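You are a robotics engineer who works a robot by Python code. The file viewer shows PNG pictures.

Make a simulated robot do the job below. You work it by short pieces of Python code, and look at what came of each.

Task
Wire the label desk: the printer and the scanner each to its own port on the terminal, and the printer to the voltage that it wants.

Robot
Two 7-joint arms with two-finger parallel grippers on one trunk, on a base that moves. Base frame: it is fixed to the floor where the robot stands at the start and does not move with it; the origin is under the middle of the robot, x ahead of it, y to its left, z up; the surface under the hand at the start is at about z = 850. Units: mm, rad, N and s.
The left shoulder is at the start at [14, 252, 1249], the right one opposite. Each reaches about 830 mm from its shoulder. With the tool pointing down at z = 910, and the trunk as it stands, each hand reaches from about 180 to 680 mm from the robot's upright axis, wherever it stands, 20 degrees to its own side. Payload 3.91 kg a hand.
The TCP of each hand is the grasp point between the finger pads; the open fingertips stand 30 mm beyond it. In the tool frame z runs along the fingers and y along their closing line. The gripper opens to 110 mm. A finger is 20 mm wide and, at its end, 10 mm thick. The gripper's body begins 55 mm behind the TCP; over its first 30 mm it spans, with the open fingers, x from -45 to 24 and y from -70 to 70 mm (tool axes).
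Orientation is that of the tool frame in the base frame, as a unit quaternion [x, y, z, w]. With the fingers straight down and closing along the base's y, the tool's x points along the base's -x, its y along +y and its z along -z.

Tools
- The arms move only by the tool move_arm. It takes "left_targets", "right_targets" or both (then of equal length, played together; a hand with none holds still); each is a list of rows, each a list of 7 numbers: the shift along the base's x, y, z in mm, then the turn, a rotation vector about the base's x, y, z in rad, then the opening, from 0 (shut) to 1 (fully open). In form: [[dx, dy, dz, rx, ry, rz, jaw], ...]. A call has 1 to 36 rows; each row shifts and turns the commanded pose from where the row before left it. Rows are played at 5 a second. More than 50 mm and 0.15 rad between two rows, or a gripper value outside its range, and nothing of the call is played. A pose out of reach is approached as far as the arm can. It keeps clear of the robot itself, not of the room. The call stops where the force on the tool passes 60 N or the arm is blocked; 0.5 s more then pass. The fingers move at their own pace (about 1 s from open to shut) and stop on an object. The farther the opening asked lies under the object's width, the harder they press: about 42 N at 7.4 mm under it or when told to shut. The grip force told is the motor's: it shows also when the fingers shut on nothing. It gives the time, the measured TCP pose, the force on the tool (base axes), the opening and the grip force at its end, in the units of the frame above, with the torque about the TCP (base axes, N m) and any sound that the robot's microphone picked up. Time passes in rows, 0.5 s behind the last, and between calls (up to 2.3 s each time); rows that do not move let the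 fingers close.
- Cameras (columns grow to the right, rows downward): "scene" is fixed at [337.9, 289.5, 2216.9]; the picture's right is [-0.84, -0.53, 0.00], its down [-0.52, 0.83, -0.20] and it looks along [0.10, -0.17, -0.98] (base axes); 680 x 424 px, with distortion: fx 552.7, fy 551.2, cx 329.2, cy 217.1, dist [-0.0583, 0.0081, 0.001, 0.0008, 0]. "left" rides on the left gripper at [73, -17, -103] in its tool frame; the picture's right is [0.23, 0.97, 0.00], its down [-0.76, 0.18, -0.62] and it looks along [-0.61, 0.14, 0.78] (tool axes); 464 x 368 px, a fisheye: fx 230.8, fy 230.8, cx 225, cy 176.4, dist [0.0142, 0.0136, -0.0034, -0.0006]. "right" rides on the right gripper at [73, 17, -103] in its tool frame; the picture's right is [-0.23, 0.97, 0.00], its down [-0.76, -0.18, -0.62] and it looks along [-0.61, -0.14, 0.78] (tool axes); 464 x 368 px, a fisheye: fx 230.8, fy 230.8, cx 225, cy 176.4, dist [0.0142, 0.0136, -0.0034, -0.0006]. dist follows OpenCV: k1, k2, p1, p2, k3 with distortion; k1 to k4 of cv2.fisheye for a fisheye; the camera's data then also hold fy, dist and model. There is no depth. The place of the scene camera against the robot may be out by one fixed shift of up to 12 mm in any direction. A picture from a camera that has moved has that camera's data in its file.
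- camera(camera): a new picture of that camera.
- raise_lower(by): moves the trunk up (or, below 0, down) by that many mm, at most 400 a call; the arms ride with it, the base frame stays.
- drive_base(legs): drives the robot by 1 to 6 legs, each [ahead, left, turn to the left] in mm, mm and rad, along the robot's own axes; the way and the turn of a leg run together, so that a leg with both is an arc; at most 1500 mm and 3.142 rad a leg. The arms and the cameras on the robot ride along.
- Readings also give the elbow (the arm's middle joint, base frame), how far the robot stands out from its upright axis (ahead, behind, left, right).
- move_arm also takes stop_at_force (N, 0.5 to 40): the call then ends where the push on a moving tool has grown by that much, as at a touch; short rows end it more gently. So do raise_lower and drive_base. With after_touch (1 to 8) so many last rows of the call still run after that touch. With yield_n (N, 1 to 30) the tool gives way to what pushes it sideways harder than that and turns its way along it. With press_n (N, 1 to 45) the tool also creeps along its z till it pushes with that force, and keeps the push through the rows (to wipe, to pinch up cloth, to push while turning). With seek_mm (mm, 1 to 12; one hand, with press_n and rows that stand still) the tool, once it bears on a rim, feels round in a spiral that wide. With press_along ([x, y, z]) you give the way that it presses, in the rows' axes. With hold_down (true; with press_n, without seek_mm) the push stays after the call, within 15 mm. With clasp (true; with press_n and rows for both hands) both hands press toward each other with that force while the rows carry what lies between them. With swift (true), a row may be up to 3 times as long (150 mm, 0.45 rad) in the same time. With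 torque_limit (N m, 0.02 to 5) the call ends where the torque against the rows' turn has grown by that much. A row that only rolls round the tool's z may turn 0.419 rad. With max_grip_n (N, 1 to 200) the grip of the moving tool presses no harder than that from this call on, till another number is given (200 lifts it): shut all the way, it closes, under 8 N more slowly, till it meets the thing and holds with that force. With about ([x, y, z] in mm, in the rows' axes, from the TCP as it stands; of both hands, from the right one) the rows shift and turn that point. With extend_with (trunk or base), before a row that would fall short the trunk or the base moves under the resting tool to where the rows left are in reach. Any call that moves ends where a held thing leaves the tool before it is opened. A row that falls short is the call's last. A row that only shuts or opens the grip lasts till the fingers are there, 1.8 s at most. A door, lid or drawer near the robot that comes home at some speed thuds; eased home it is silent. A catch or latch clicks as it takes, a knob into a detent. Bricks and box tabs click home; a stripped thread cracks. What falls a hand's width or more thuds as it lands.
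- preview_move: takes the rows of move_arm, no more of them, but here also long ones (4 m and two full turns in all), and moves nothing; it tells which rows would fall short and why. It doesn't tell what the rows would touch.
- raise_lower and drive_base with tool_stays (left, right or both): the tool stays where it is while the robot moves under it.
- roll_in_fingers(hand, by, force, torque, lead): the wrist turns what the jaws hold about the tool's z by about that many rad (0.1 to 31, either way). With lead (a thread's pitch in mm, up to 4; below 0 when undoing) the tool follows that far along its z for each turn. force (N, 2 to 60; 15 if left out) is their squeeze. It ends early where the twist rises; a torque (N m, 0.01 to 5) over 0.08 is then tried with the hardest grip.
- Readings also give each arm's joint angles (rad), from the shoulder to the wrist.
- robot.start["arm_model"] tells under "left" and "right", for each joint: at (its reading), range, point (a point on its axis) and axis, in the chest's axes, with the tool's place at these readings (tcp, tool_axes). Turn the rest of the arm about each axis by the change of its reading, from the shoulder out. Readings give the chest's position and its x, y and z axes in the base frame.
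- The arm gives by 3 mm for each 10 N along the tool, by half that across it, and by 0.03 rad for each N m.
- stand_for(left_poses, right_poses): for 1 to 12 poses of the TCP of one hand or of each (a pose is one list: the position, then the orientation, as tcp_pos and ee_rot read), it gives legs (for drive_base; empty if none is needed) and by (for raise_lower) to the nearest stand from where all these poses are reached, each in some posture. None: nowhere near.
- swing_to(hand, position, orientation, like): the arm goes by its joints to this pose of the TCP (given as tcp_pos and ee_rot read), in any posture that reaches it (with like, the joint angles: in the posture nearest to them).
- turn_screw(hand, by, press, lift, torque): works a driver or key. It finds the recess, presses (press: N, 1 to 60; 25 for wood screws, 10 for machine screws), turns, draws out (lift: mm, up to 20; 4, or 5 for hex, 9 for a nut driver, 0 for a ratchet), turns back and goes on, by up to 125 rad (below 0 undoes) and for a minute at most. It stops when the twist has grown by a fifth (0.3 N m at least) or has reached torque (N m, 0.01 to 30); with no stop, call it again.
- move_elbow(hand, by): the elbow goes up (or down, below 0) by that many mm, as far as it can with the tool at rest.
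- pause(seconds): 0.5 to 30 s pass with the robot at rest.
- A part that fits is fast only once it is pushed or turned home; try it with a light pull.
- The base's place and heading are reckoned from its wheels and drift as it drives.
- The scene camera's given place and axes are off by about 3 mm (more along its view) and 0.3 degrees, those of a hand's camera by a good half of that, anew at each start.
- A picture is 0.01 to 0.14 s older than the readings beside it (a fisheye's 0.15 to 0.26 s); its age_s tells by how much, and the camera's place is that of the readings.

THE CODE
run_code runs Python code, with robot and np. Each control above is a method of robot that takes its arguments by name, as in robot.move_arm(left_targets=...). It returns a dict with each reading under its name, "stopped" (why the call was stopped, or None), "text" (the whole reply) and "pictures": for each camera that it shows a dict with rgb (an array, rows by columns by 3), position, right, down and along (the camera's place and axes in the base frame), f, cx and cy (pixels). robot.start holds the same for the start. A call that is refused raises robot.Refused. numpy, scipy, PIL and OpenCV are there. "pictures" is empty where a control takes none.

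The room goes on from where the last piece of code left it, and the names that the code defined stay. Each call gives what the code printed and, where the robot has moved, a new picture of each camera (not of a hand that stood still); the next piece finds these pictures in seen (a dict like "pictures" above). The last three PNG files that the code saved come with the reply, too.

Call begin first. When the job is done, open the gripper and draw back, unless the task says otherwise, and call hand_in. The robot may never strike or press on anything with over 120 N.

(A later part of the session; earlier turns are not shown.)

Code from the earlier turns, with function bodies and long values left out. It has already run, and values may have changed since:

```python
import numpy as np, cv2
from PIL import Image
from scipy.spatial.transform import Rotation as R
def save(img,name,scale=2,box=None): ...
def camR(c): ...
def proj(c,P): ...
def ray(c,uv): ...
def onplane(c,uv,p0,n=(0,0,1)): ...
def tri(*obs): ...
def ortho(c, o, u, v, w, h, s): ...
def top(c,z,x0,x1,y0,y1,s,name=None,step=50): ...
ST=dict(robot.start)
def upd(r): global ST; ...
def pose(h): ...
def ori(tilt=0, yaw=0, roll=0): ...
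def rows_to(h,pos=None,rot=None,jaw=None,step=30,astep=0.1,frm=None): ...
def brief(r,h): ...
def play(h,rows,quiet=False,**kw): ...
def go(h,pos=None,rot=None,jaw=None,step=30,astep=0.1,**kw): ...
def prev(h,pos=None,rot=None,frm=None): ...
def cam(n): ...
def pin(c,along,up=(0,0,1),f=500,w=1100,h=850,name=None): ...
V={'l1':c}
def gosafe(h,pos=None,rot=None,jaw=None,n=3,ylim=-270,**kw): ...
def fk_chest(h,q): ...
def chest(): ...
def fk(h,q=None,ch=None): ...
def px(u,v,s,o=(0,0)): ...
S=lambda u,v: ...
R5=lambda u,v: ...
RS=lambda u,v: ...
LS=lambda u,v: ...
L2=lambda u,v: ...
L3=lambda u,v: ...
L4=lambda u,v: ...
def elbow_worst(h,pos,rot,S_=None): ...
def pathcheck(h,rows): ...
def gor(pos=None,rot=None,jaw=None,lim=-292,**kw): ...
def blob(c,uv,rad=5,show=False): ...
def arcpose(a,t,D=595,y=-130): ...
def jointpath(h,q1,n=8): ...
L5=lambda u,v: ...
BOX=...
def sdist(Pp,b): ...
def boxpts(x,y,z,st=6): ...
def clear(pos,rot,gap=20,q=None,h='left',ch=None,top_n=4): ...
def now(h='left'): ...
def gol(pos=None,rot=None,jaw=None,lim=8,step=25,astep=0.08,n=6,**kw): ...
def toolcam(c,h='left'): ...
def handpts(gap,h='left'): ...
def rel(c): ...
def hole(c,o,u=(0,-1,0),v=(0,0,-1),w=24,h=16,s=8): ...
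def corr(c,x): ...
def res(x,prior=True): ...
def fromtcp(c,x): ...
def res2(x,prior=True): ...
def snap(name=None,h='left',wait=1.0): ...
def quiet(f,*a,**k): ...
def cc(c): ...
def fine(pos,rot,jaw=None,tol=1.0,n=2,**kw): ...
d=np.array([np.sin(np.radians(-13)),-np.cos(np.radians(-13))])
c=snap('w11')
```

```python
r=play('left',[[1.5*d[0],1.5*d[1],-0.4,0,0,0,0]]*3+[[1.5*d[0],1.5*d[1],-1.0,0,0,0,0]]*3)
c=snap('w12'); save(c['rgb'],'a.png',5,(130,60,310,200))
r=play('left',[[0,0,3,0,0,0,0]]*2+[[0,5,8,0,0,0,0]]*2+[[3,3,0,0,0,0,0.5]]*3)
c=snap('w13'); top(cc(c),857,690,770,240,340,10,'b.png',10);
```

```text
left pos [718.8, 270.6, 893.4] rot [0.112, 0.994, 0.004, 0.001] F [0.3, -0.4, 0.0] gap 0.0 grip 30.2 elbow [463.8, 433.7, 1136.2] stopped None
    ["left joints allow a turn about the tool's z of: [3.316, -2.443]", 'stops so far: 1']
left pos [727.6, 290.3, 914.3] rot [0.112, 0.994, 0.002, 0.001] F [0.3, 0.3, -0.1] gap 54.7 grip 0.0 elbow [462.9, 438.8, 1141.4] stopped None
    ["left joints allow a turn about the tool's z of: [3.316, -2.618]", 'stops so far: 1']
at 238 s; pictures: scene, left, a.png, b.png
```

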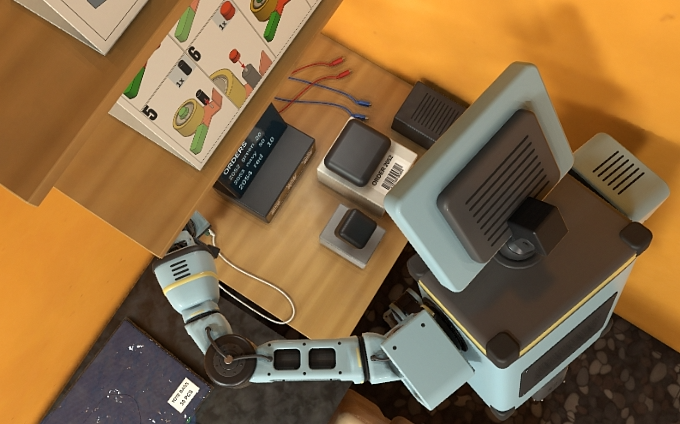

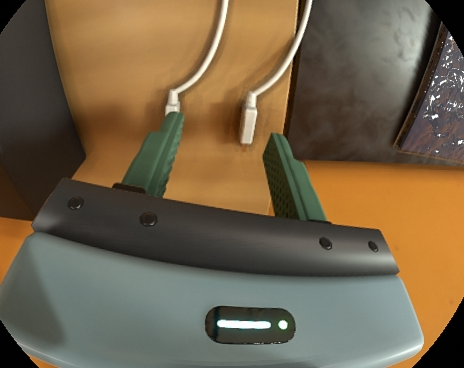

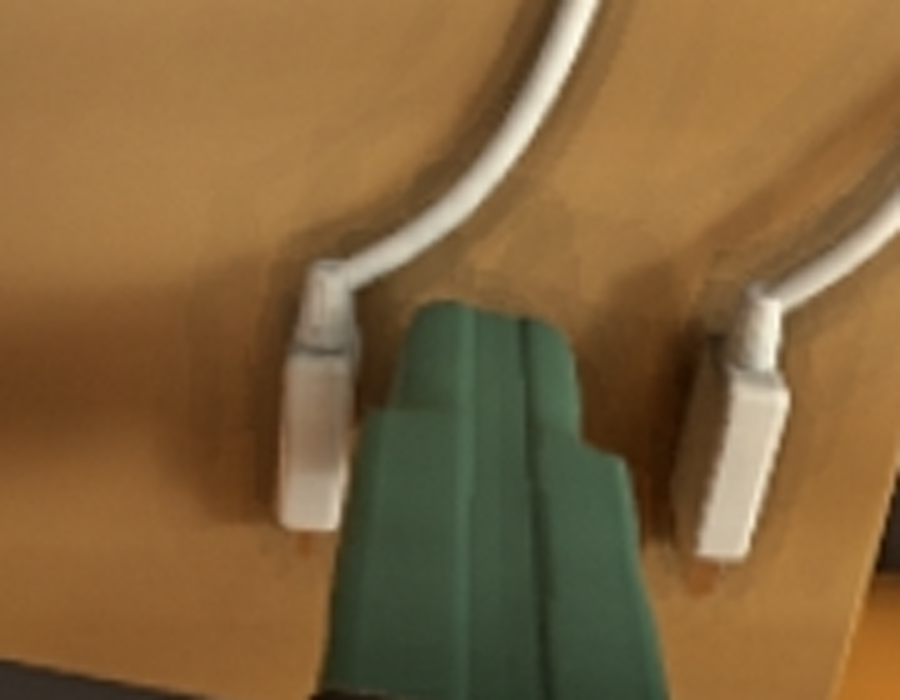

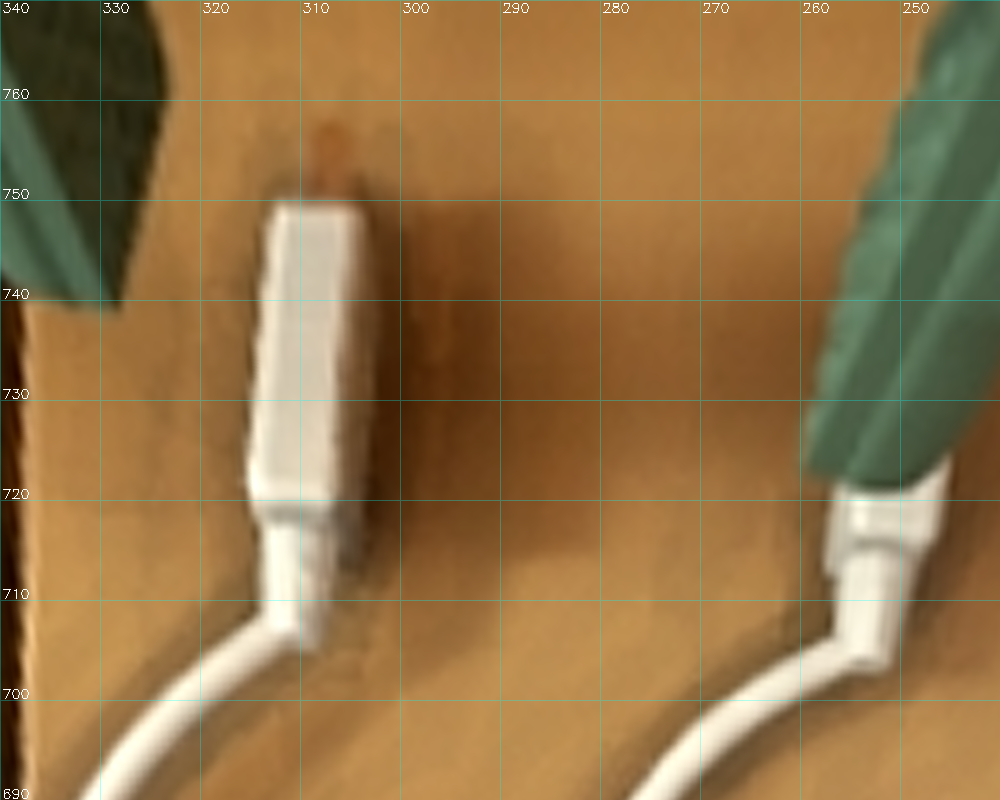

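```python
top(cc(V['w13']),867.5,690,770,240,340,10,'c.png',10);
hd=-4.0
r=gol([729,316,910],ori(0,hd),jaw=0.0)
fine([729,317,902],ori(0,hd))
r=play('left',[[0,0,-1,0,0,0,0]]*8,stop_at_force=2)
r=play('left',[[0,0,-0.6,0,0,0,0]]+[[0]*7]*3)
d=np.array([np.sin(np.radians(hd)),-np.cos(np.radians(hd))])
ims=[]
def shot(): 
    c=snap(wait=0.5); ims.append(cv2.resize(np.asarray(c['rgb'])[70:170,170:290],None,fx=4,fy=4,interpolation=cv2.INTER_CUBIC)); print(ST['left_tcp_pos'],ST['left_wrist_force'])
shot()
for lat,dz in ((7,1.6),(7,-0.8),(4,-2.5),(2.5,-3),(1.5,-3),(0.5,-2.5)):
    r=play('left',[[lat*d[0]/4,lat*d[1]/4,dz/4,0,0,0,0]]*4,quiet=True); shot()
    if ST['left_wrist_force'][2]>16: break
while len(ims)%3: ims.append(ims[0]*0)
Image.fromarray(np.vstack([np.hstack(ims[i:i+3]) for i in range(0,len(ims),3)])).save('a.png')
```

```text
left pos [729.3, 314.9, 910.4] rot [0.034, 0.999, 0.003, 0.0] F [0.6, 0.3, 0.4] gap 0.2 grip 32.5 elbow [454.1, 447.8, 1143.0] stopped None
  clear [(31, 'fing', 'desk'), (40, 'fore', 'wallF'), (49, 'wrist', 'wallF')]
left pos [729.3, 315.9, 902.2] rot [0.034, 0.999, 0.0, 0.004] F [1.1, 0.0, -0.1] gap 0.2 grip 32.4 elbow [454.4, 450.9, 1138.2] stopped None
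left pos [728.5, 317.1, 898.4] rot [0.034, 0.999, 0.0, 0.003] F [-1.0, 0.1, 1.4] gap 0.2 grip 32.3 elbow [452.4, 453.5, 1137.0] stopped stopped in row 5 (left hand): the force on the tool changed by as much as was asked; the commanded pose now lies on the row's line, as far along as the tool got
    ["left joints allow a turn about the tool's z of: [3.491, -2.443]", 'stops so far: 1', "stopped in row 5 (left hand): the force on the tool changed by as much as was asked; the commanded pose now lies on the row's line, as far along as the tool got"]
left pos [728.6, 317.0, 898.4] rot [0.034, 0.999, 0.0, 0.003] F [0.9, -0.6, 2.4] gap 0.2 grip 32.2 elbow [452.4, 453.5, 1137.0] stopped None
    ["left joints allow a turn about the tool's z of: [3.491, -2.443]", 'stops so far: 1']
[728.6, 317.0, 898.4] [0.1, 0.6, 2.8]
[727.4, 309.7, 900.2] [0.0, 0.4, 0.9]
[728.1, 302.2, 899.9] [0.0, -0.9, 3.4]
[725.1, 296.8, 898.7] [0.8, -1.9, 4.7]
[727.4, 296.0, 892.8] [-0.6, 0.2, 0.0]
[727.6, 295.6, 888.5] [0.4, -0.7, 1.7]
[727.5, 295.5, 888.5] [1.1, 1.5, 4.3]
at 254 s; pictures: scene, left, c.png, a.png
```

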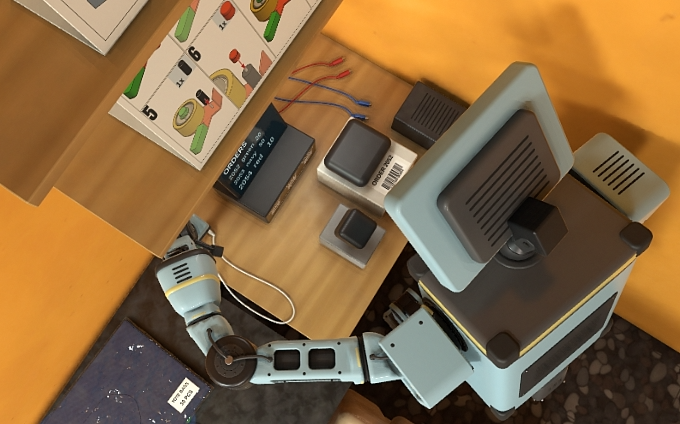

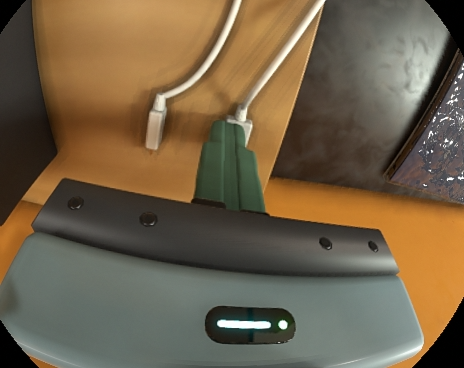

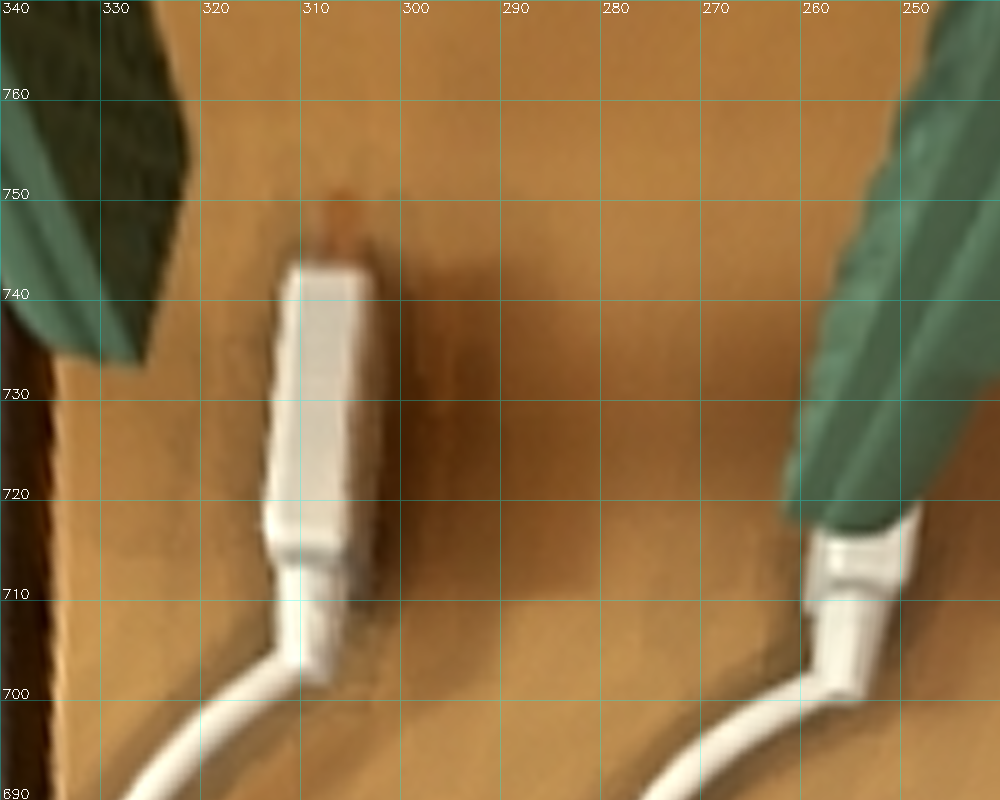

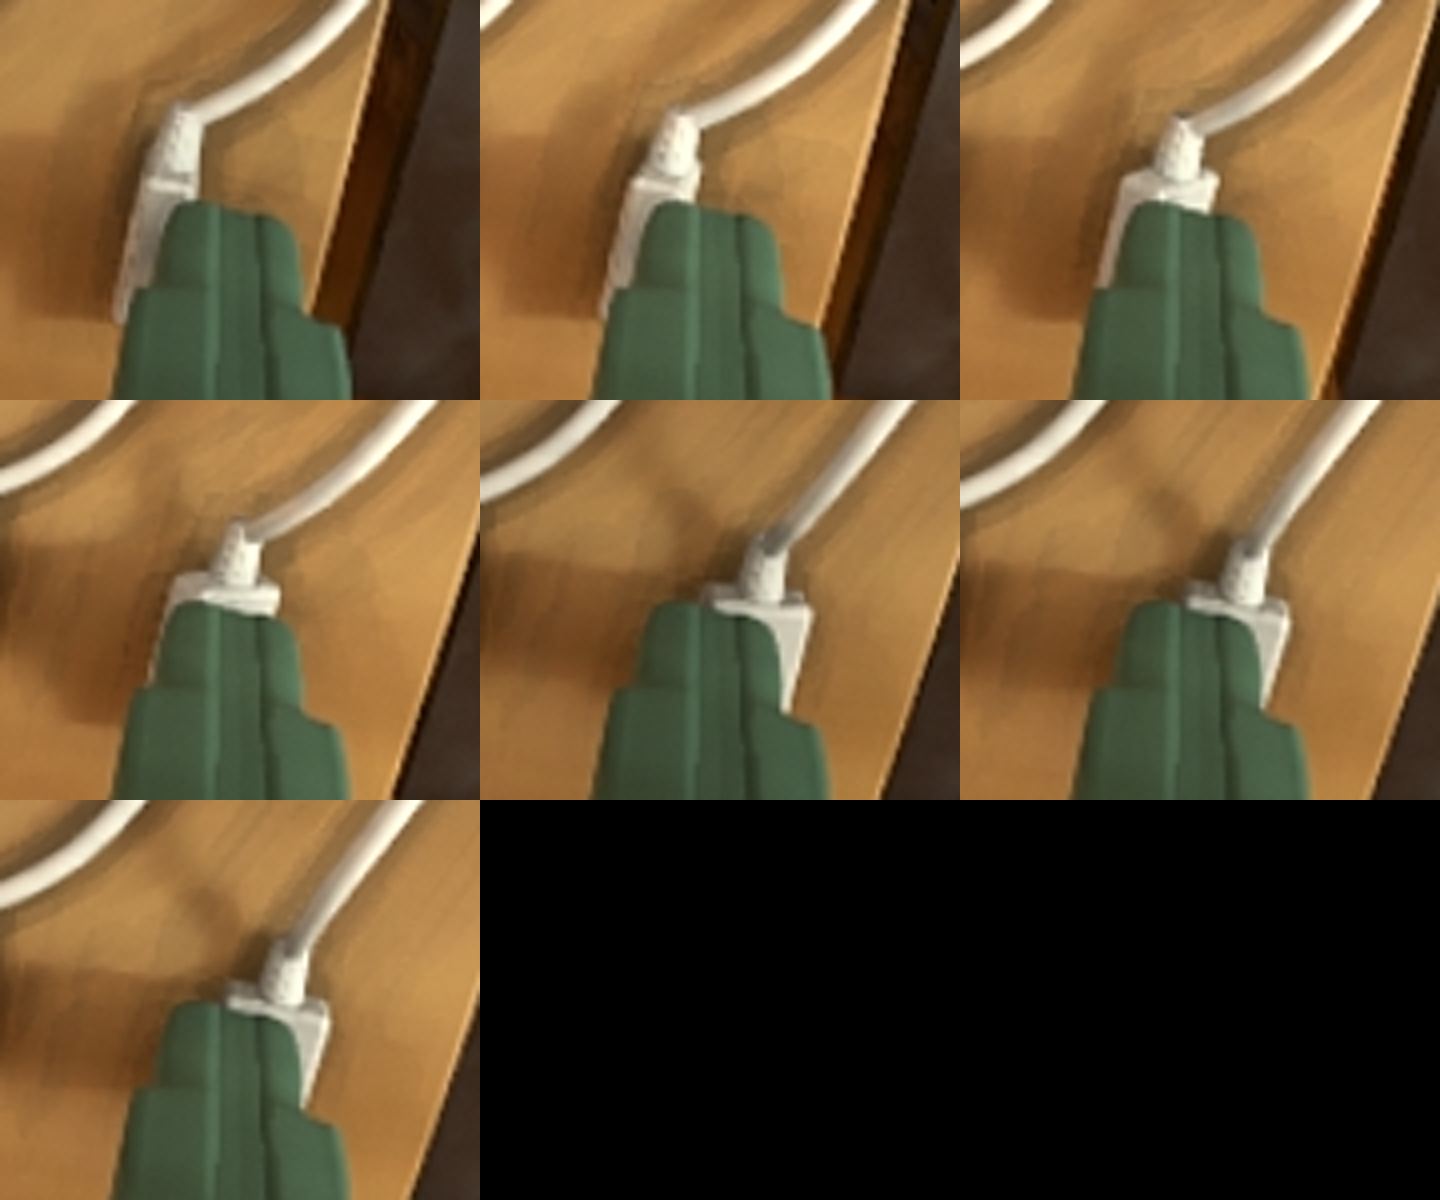

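```python
upd(robot.pause(seconds=8))
ims=[]; shot()
for dz in (3,2,3,3,4):
    r=play('left',[[0,0,dz/3,0,0,0,0]]*3,quiet=True); shot()
Image.fromarray(np.vstack([np.hstack(ims[i:i+3]) for i in range(0,len(ims),3)])).save('a.png')
```

```text
[727.5, 295.5, 888.5] [1.4, 0.1, 3.8]
[726.1, 294.9, 889.3] [1.4, 1.6, 2.6]
[726.4, 293.9, 890.7] [0.5, -0.3, 0.0]
[727.3, 293.4, 894.0] [1.0, 1.2, -0.3]
[726.8, 294.0, 897.0] [0.5, 0.2, 0.3]
[726.6, 295.3, 902.2] [0.2, 0.8, -0.1]
at 269 s; pictures: scene, left, a.png
```

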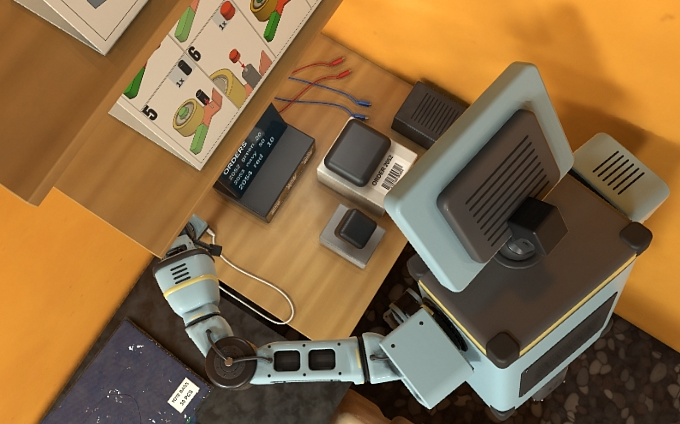

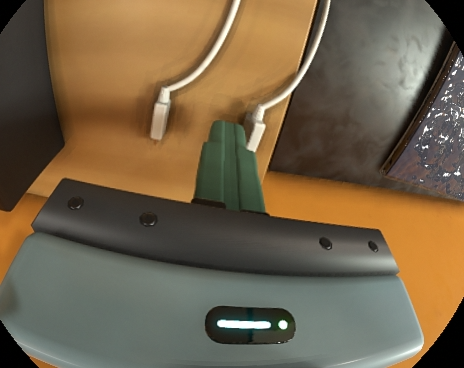

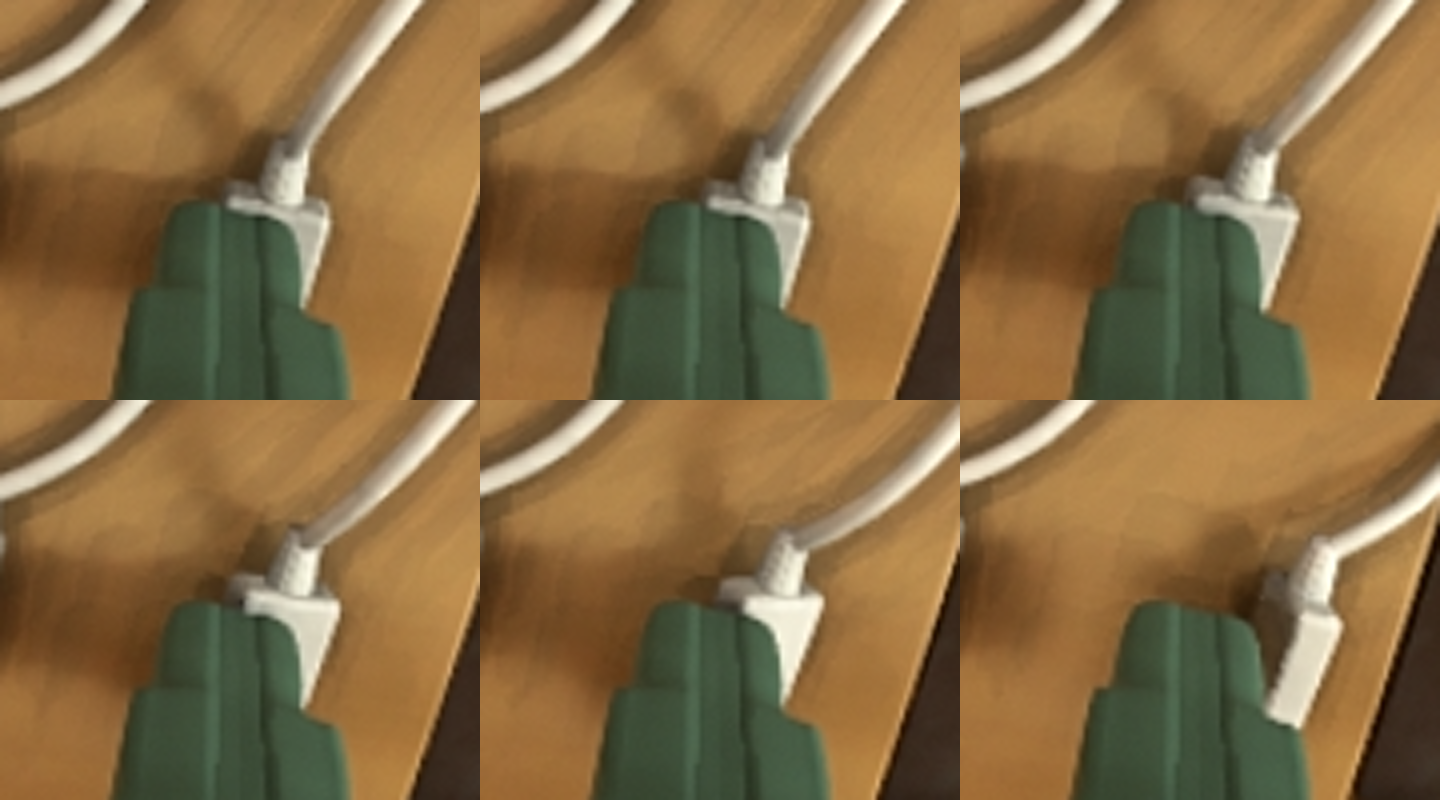

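```python
r=play('left',[[0,-3,15,0,0,0,0]]*3)
r=gol([560,280,1020],ori(10,-10),jaw=0.3)
r=gol([480,300,1060],ori(10,-10),jaw=0.3)
def drive_to(x,y,hd,**kw):
    bx,by,bh=ST['robot x, y, heading']; d=np.array([x-bx,y-by]); dh=hd-bh
    # chord direction of an arc leg is the mean heading
    a=bh+dh/2; k=1 if abs(dh)<1e-3 else (dh/2)/np.sin(dh/2)
    leg=[k*(d[0]*np.cos(a)+d[1]*np.sin(a)),k*(-d[0]*np.sin(a)+d[1]*np.cos(a)),dh]
    t0=ST['t']; r=upd(robot.drive_base(legs=[[float(v) for v in leg]],**kw))
    print('drive',r['stopped'],r['robot x, y, heading'],'dt',round(r['t']-t0,1),r['stands out'],[l for l in r['text'].split('\n') if 'leant' in l or 'bump' in l]); return r
drive_to(0,60,0.0,stop_at_force=15)
r=upd(robot.raise_lower(by=90,stop_at_force=15)); print(r['stopped'],r['chest position'],r['right_elbow'],r['left_tcp_pos'])
drive_to(-420,145,0.0,stop_at_force=15)
print(ST['right_joint angles'],ST['right_tcp_pos'])
```

```text
left pos [726.4, 286.3, 946.7] rot [0.035, 0.999, 0.0, 0.004] F [-0.1, 0.1, 0.0] gap 0.2 grip 32.5 elbow [460.7, 441.1, 1149.8] stopped None
    ["left joints allow a turn about the tool's z of: [3.491, -2.443]", 'stops so far: 1']
left pos [560.1, 281.4, 1020.6] rot [0.087, 0.993, -0.011, 0.083] F [-1.0, 0.4, -0.9] gap 33.0 grip 0.1 elbow [349.6, 536.2, 1159.3] stopped None
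  clear [(116, 'fore', 'shelf'), (119, 'fing', 'term'), (120, 'body', 'screen')]
left pos [480.1, 298.8, 1056.7] rot [0.087, 0.992, -0.006, 0.089] F [0.4, -0.1, 0.3] gap 33.0 grip 0.0 elbow [294.6, 560.6, 1156.5] stopped None
  clear [(133, 'fore', 'shelf'), (141, 'wrist', 'shelf'), (142, 'body', 'head')]
drive None [-0.0, 64.3, -0.027] dt 3.3 [351.0, 285.0, 654.0, 325.0] []
None [-8.9, 61.7, 1255.0] [17.6, -194.2, 915.7] [319.9, 457.5, 1146.6]
drive None [-443.6, 137.0, -0.013] dt 9.5 [349.0, 280.0, 652.0, 316.0] []
[0.134, 0.04, -0.379, 0.253, 0.257, -0.082, 0.124] [-360.5, -100.1, 421.9]
at 293 s; pictures: scene, right, left
```

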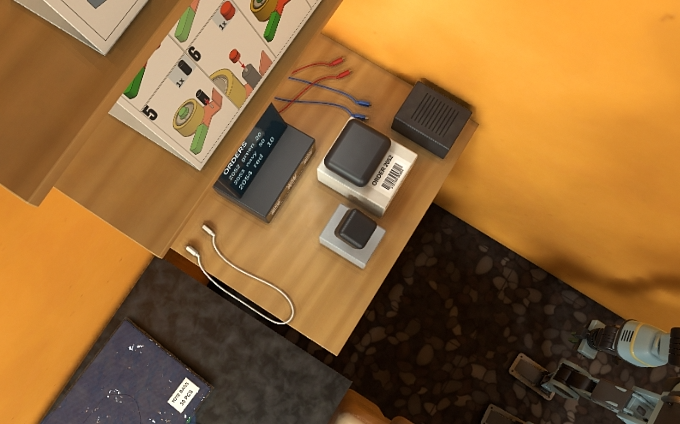

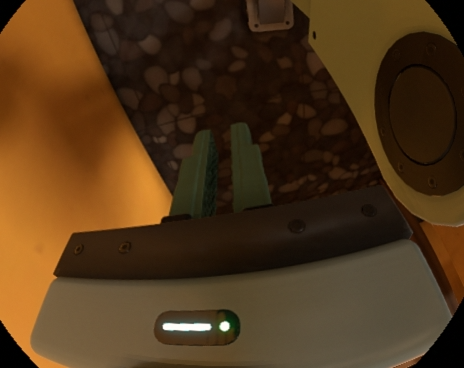

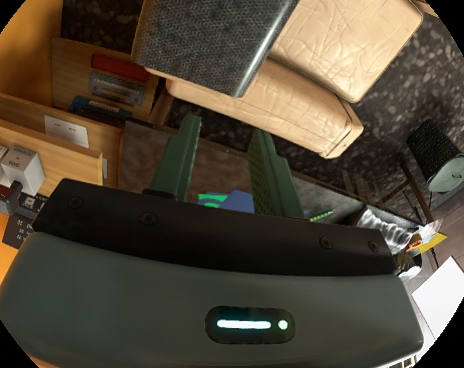

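```python
qb=[0.19,0.435,-1.21,0.949,0.009,-0.494,1.237]
tcp,rt=quiet(jointpath,'right',qb)
r=upd(robot.swing_to(hand='right',position=[float(x) for x in tcp],orientation=[float(x) for x in rt.as_quat()],like=qb)); brief(r,'right')
S_=fk('right')[0][1]
for a,t,y in ((73,12,-120),(65,15,-115),(55,15,-110),(45,15,-110),(35,15,-100),(25,15,-90),(15,15,-70),(5,15,-40)):
    p,rt=arcpose(a,t,D=590,y=y)
    r=quiet(gor,p,rt,jaw=0.1)
    if r is None or r['stopped'] or 'out of reach' in r['text']: print('halt',a); break
    print(a,r['right_tcp_pos'],r['right_elbow'])
r=gor([150,20,1100],ori(12,10)); print(r['right_joint angles'])
```

```text
right pos [-294.3, -117.4, 477.2] rot [0.007, 0.996, -0.003, 0.086] F [-0.1, -0.2, 0.0] gap 11.0 grip 0.1 elbow [-422.0, -224.6, 937.7] stopped None
73 [-221.2, -120.6, 502.4] [-385.7, -236.2, 946.4]
65 [-136.5, -112.8, 533.8] [-344.8, -235.1, 954.0]
55 [-45.0, -110.7, 584.8] [-288.2, -230.5, 976.7]
45 [35.1, -111.0, 649.4] [-240.9, -226.7, 1002.8]
35 [98.6, -99.3, 729.1] [-206.8, -226.0, 1034.7]
25 [151.4, -90.0, 818.5] [-170.7, -216.4, 1072.8]
15 [186.9, -72.3, 916.8] [-142.6, -200.4, 1118.2]
5 [201.7, -39.7, 1015.6] [-117.5, -180.7, 1162.2]
right pos [153.0, 19.2, 1098.6] rot [-0.089, 0.99, 0.013, 0.105] F [-0.3, 1.0, -0.1] gap 11.0 grip 0.1 elbow [-111.0, -178.3, 1194.6] stopped None
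    ["right joints allow a turn about the tool's z of: [2.618, -3.665]", 'stops so far: 1']
[1.518, 0.264, -1.047, 1.199, 1.066, -1.731, 0.588]
at 308 s; pictures: scene, right
```

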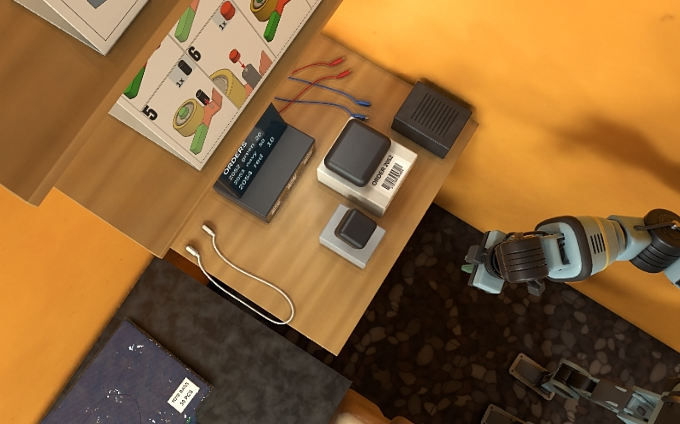

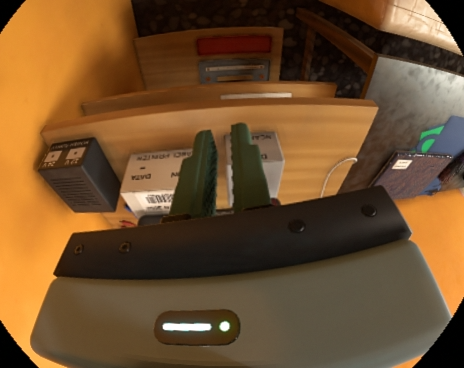

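```python
def armclear(h,q=None):
    p,rt=pose(h)
    return [x for x in clear(p,rt,20,ST[h+'_joint angles'] if q is None else q,h,top_n=99) if x[1] in('fore','upper')][0]
WALLY=[-365.0]
def mv(h,pos=None,rot=None,jaw=None,lim=8,step=25,astep=0.08,n=4,skip=(),alim=5,**kw):
    rows=rows_to(h,pos,rot,jaw,step,astep); p,rt=pose(h); gap=max(110*rows[0][6],ST[h+'_finger_gap']); worst=None
    for q in rows:
        p=p+np.array(q[:3]); rt=R.from_rotvec(q[3:6])*rt
        c=[x for x in clear(p,rt,gap,h=h,top_n=99) if (x[1],x[2]) not in skip][0]
        if worst is None or c<worst: worst=c
    if worst[0]<lim: print('NOT MOVED, hand clearance',worst); raise RuntimeError('clearance')
    if h=='right':
        pc=pathcheck('right',rows)
        if min(y for D,y in pc)<WALLY[0]+75: print('NOT MOVED elbow',pc); raise RuntimeError('elbow')
    t=robot.preview_move(**{h+'_targets':[[float(x) for x in q] for q in rows[:36]]})['text']
    if 'every row' not in t: print('NOT MOVED',t); raise RuntimeError('reach')
    for i in range(0,len(rows),n):
        r=play(h,rows[i:i+n],quiet=True,**kw); c=armclear(h)
        if r['stopped'] or 'leant' in r['text']: print(r['text']); raise RuntimeError('stopped')
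        if c[0]<alim: print('ARM NEAR',c); raise RuntimeError('arm near')
    print(h,r[h+'_tcp_pos'],'F',r[h+'_wrist_force'],'gap',r[h+'_finger_gap'],'elb',r[h+'_elbow'],now(h)[:2]); return r
def fine(h,pos,rot,jaw=None,tol=1.0,n=2,**kw):
    for i in range(n):
        upd(robot.pause(seconds=0.5))
        p,rt=pose(h); d=np.array(pos)-p
        if np.abs(d).max()<tol and np.linalg.norm((rot*rt.inv()).as_rotvec())<0.006: break
        play(h,rows_to(h,pos,rot,jaw,8,0.05),quiet=True,**kw)
    print(h,'fine',ST[h+'_tcp_pos'],ST[h+'_wrist_force'])
r=mv('right',[50,30,1110],ori(8,0),jaw=0.8)
r=mv('left',[0,400,1100],ori(10,0),jaw=0.8)
drive_to(45,150,0.0,stop_at_force=15)
cr=snap('r20','right'); cl=snap('l21','left')
top(cr,849,450,860,-400,360,1.7,'a.png',50); top(cl,849,450,860,100,460,3,'b.png',20);
```

```text
right [48.4, 31.4, 1110.1] F [0.1, 0.1, -0.4] gap 87.7 elb [-124.6, -224.6, 1213.2] [(72, 'fore', 'wallR'), (77, 'upper', 'wallR')]
left [1.2, 402.7, 1101.5] F [0.3, -0.1, -0.9] gap 87.6 elb [-207.2, 636.3, 1195.9] [(120, 'fing', 'chair'), (175, 'fore', 'chair')]
drive stopped in leg 1: the robot was blocked (the scanner: something stands in the base's way); the commanded pose is now the measured one [48.4, 152.1, -0.011] dt 12.9 [530.0, 280.0, 578.0, 434.0] []
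at 327 s; pictures: scene, right, left, a.png, b.png
```

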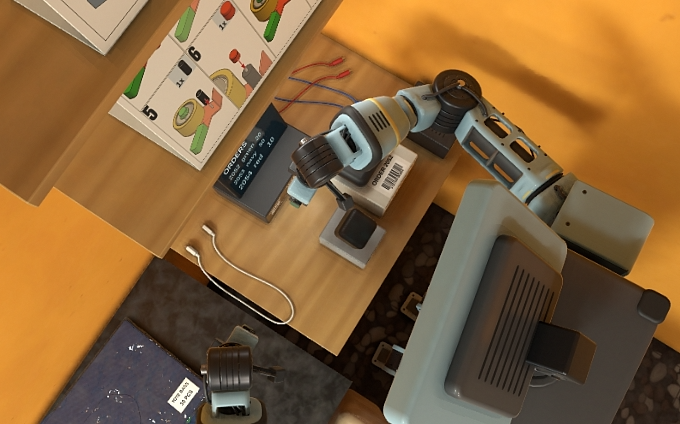

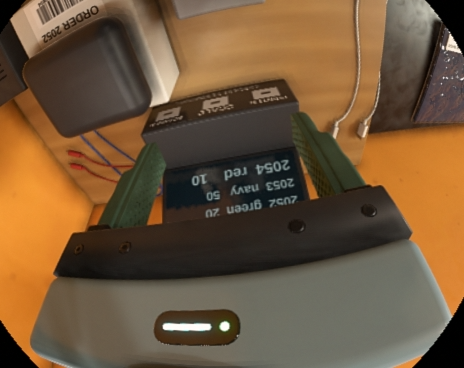

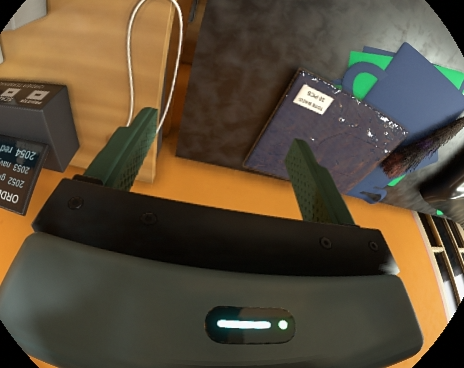

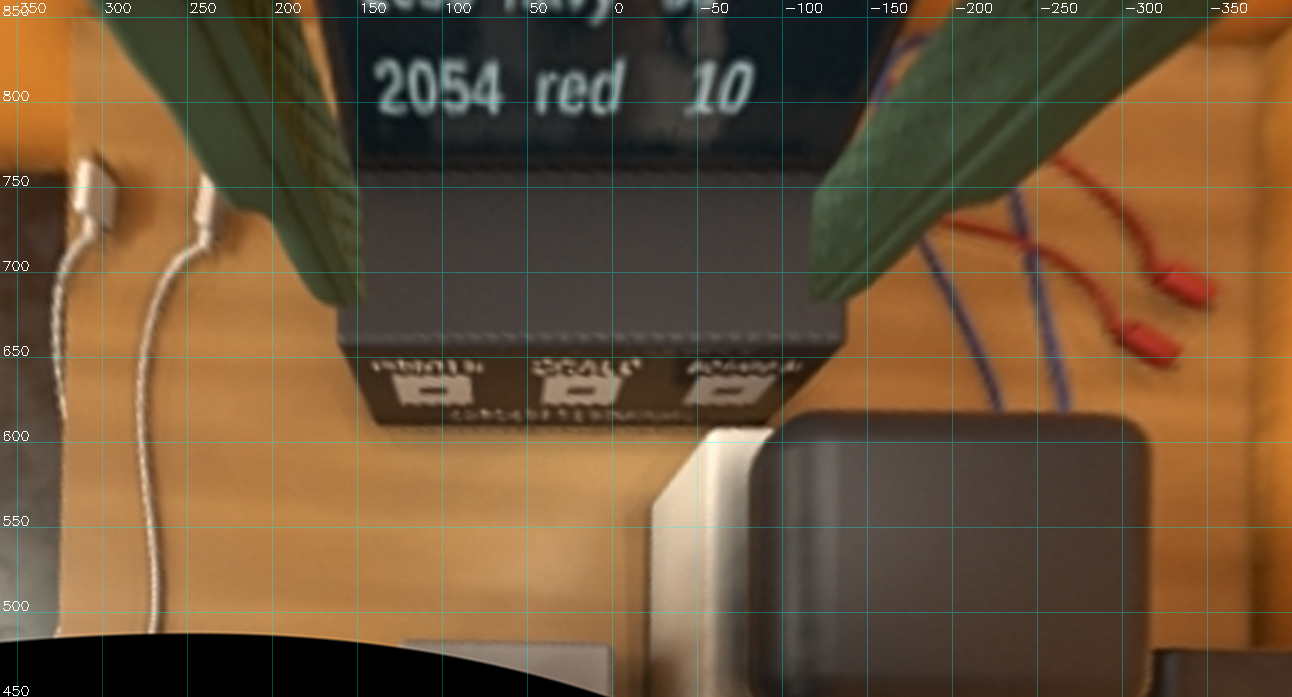

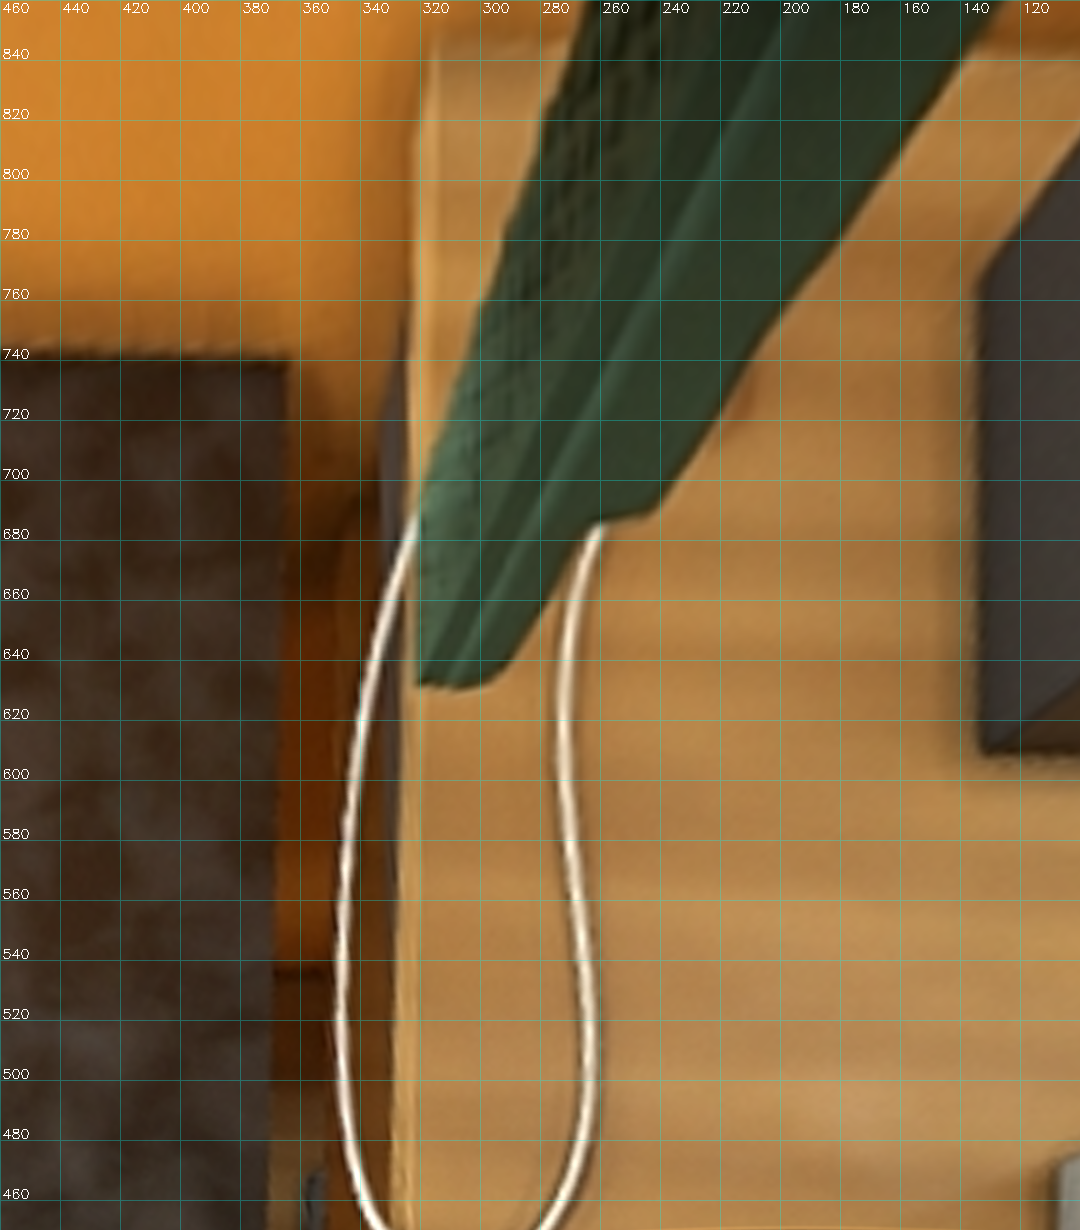

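```python
REG=[3.,-15.,np.radians(-1.0)]
BOX['term']=[604,761,-76,153,849,935]; BOX['screen']=[682,776,-82,146,935,1064]
def tomap(Pp):
    c,s_=np.cos(-REG[2]),np.sin(-REG[2]); Q=np.array(Pp,float).copy()
    x=Q[...,0]-560-REG[0]; y=Q[...,1]-REG[1]
    Q[...,0]=c*x-s_*y+560; Q[...,1]=s_*x+c*y; return Q
def toodo(p):
    c,s_=np.cos(REG[2]),np.sin(REG[2]); x=p[0]-560;y=p[1]
    return np.array([c*x-s_*y+560+REG[0],s_*x+c*y+REG[1],p[2]])
def sdist(Pp,b):
    Pp=tomap(Pp); lo=np.array(b[0::2]);hi=np.array(b[1::2]);d=np.maximum(lo-Pp,Pp-hi)
    return np.linalg.norm(np.maximum(d,0),axis=-1)+np.minimum(d.max(-1),0)
WALLY[0]=-372
r=mv('right',[565,20,1095],ori(3,0),jaw=0.3)
r=upd(robot.raise_lower(by=-85,stop_at_force=15)); print(r['stopped'],r['chest position'],r['right_elbow'],r['right_tcp_pos'],r['left_tcp_pos'],now('right'))
r=mv('left',[640,320,980],ori(15,-5),jaw=0.6)
r=mv('left',[735,298,915],ori(15,-5),jaw=0.6)
c=snap('w20'); top(cc(c),867.5,690,780,220,340,9,'a.png',10);
```

```text
right [565.8, 19.1, 1095.0] F [-0.7, -0.4, -0.2] gap 33.5 elb [367.0, -217.4, 1219.9] [(36, 'fore', 'shelf'), (44, 'wrist', 'shelf')]
None [84.1, 153.3, 1166.8] [403.2, -213.1, 1071.2] [564.8, 19.0, 1011.1] [484.7, 419.6, 1017.0] [(26, 'fore', 'lid'), (27, 'fing', 'lid'), (31, 'upper', 'lid'), (35, 'fing', 'prn')]
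left [639.7, 321.5, 978.4] F [0.1, 0.5, 0.1] gap 65.7 elb [393.3, 551.5, 1084.2] [(98, 'fing', 'desk'), (117, 'upper', 'chair')]
left [734.1, 297.1, 914.4] F [-0.8, -0.1, 0.9] gap 65.7 elb [421.0, 464.0, 1082.2] [(34, 'fing', 'desk'), (81, 'body', 'wallF')]
at 339 s; pictures: scene, right, left, a.png
```

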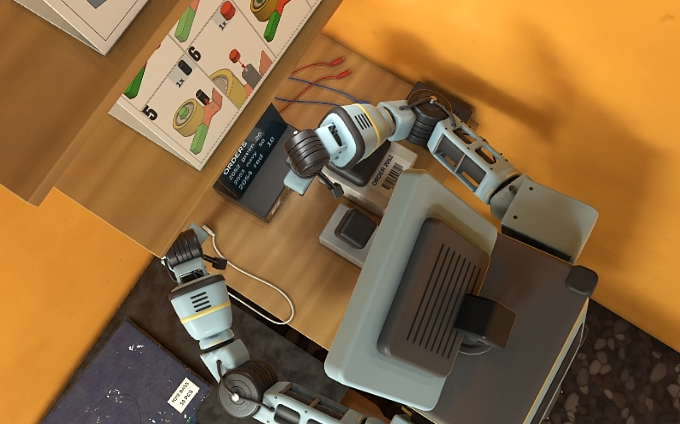

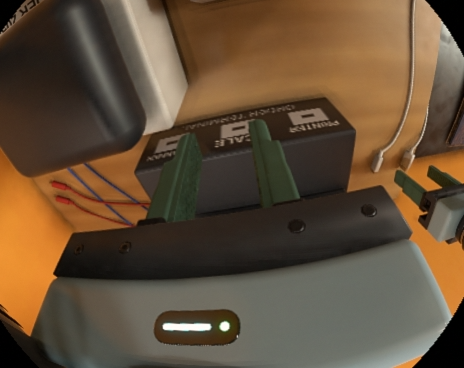

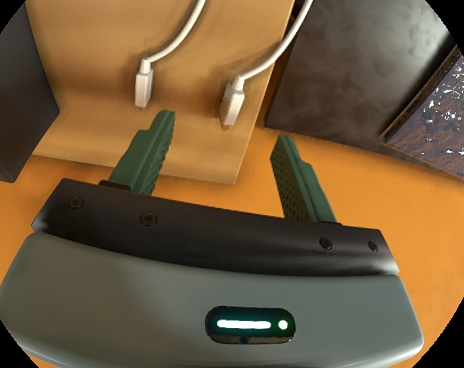

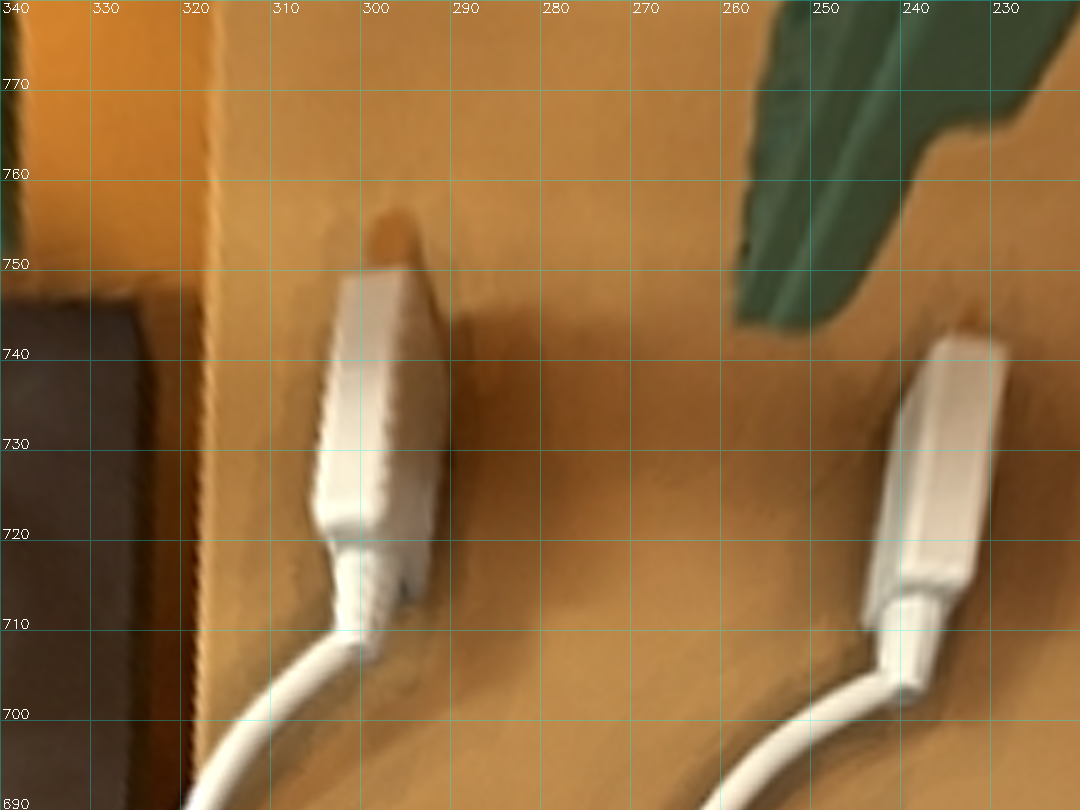

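```python
r=upd(robot.move_elbow(hand='right',by=90)); print(r['right_elbow'],now('right'))
r=mv('left',[757,295.5,905],ori(15,-6),jaw=0.22)
fine('left',[757,295.5,897],ori(15,-6))
c=snap('w21'); save(c['rgb'],'a.png',6,(160,60,300,180))
fine('left',[757,295.5,883],ori(15,-6),stop_at_force=4)
c=snap('w22'); save(c['rgb'],'b.png',6,(160,60,300,180))
cr=snap('r22','right',0); pin(cr,np.array([745,296,870])-cr['position'],f=2200,w=800,h=600,name='c.png');
```

```text
[405.7, -242.1, 1156.5] [(28, 'fing', 'lid'), (34, 'fing', 'prn'), (49, 'cam', 'head'), (54, 'fing', 'term')]
left [756.9, 292.8, 905.5] F [-0.7, -0.8, 0.0] gap 23.9 elb [431.3, 431.3, 1086.2] [(25, 'fing', 'desk'), (58, 'body', 'wallF')]
left fine [758.4, 296.2, 896.7] [-0.6, -0.1, -0.1]
left fine [757.6, 296.5, 881.8] [0.3, 0.0, -0.9]
at 349 s; pictures: scene, left, a.png, b.png, c.png
```

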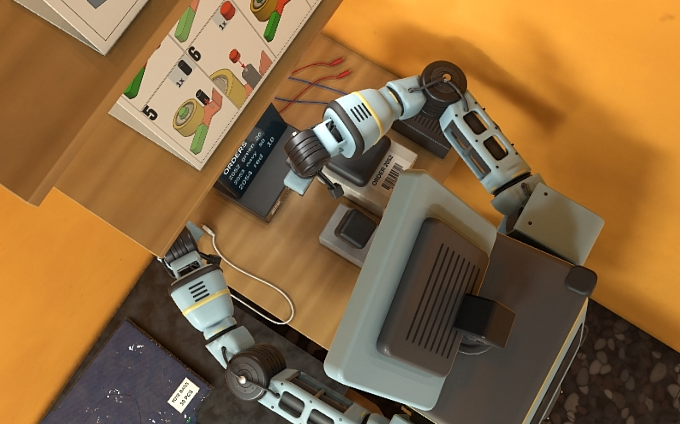

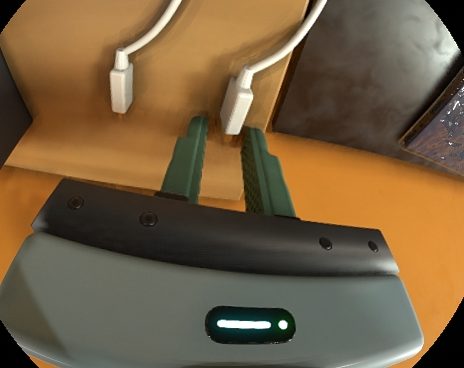

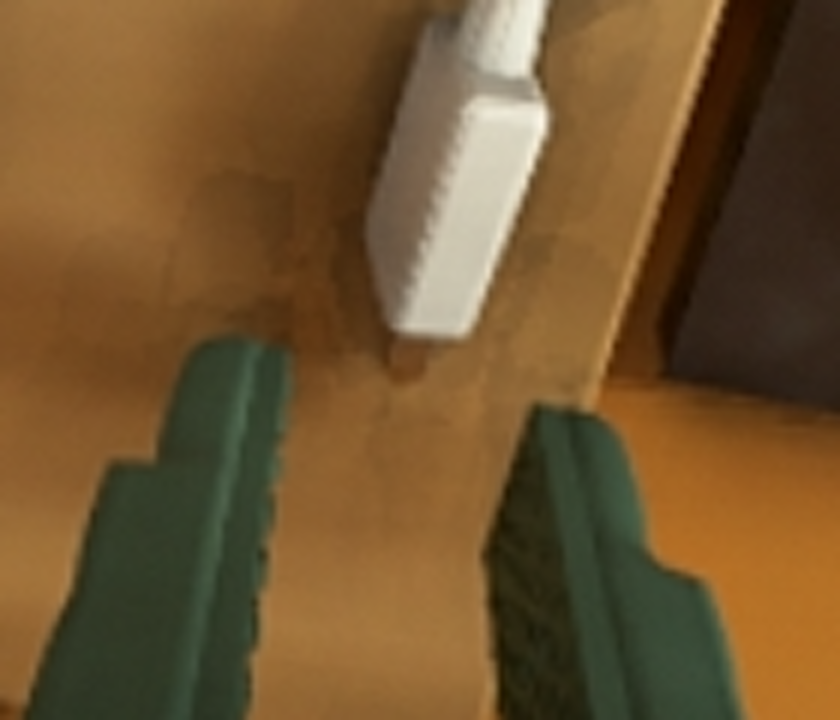

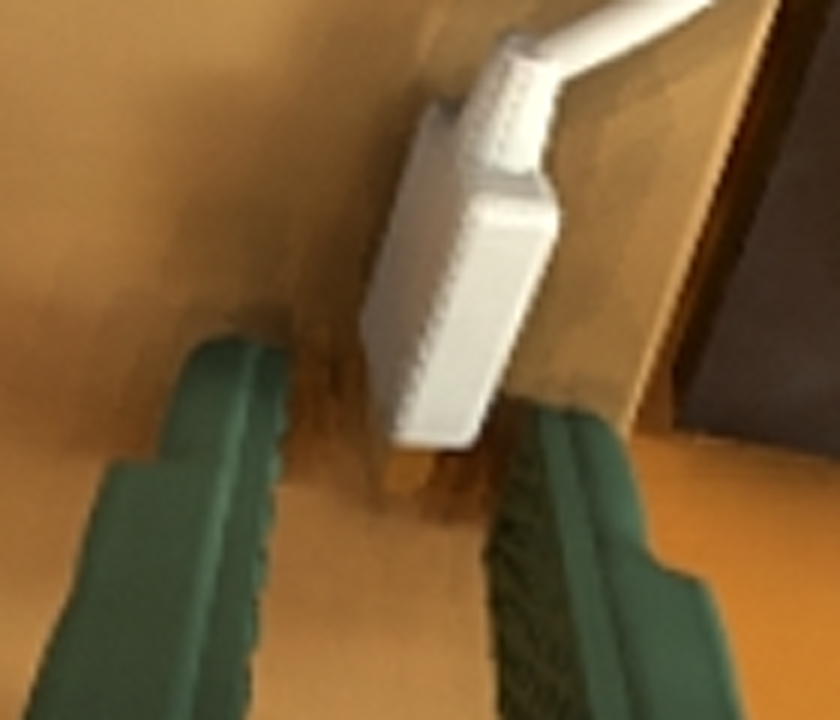

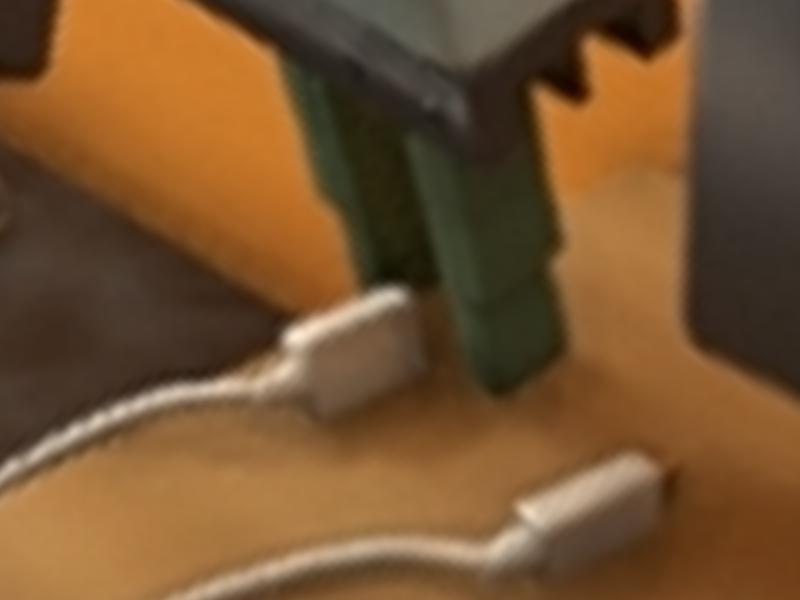

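```python
r=play('left',[[0,0,0,0,0,0,0.1]]*2+[[0,0,0,0,0,0,0]]*4,max_grip_n=25)
c=snap('w23'); save(c['rgb'],'a.png',6,(160,60,300,180))
cr=snap('r23','right',0); pin(cr,np.array([745,296,870])-cr['position'],f=2200,w=800,h=600,name='c.png');
```

```text
left pos [757.2, 296.2, 881.7] rot [0.052, 0.99, -0.008, 0.13] F [0.4, 0.3, 0.8] gap 3.1 grip 25.6 elbow [428.0, 430.6, 1073.5] stopped None
    ["left joints allow a turn about the tool's z of: [3.491, -2.618]", 'stops so far: 2']
at 351 s; pictures: scene, left, a.png, c.png
```

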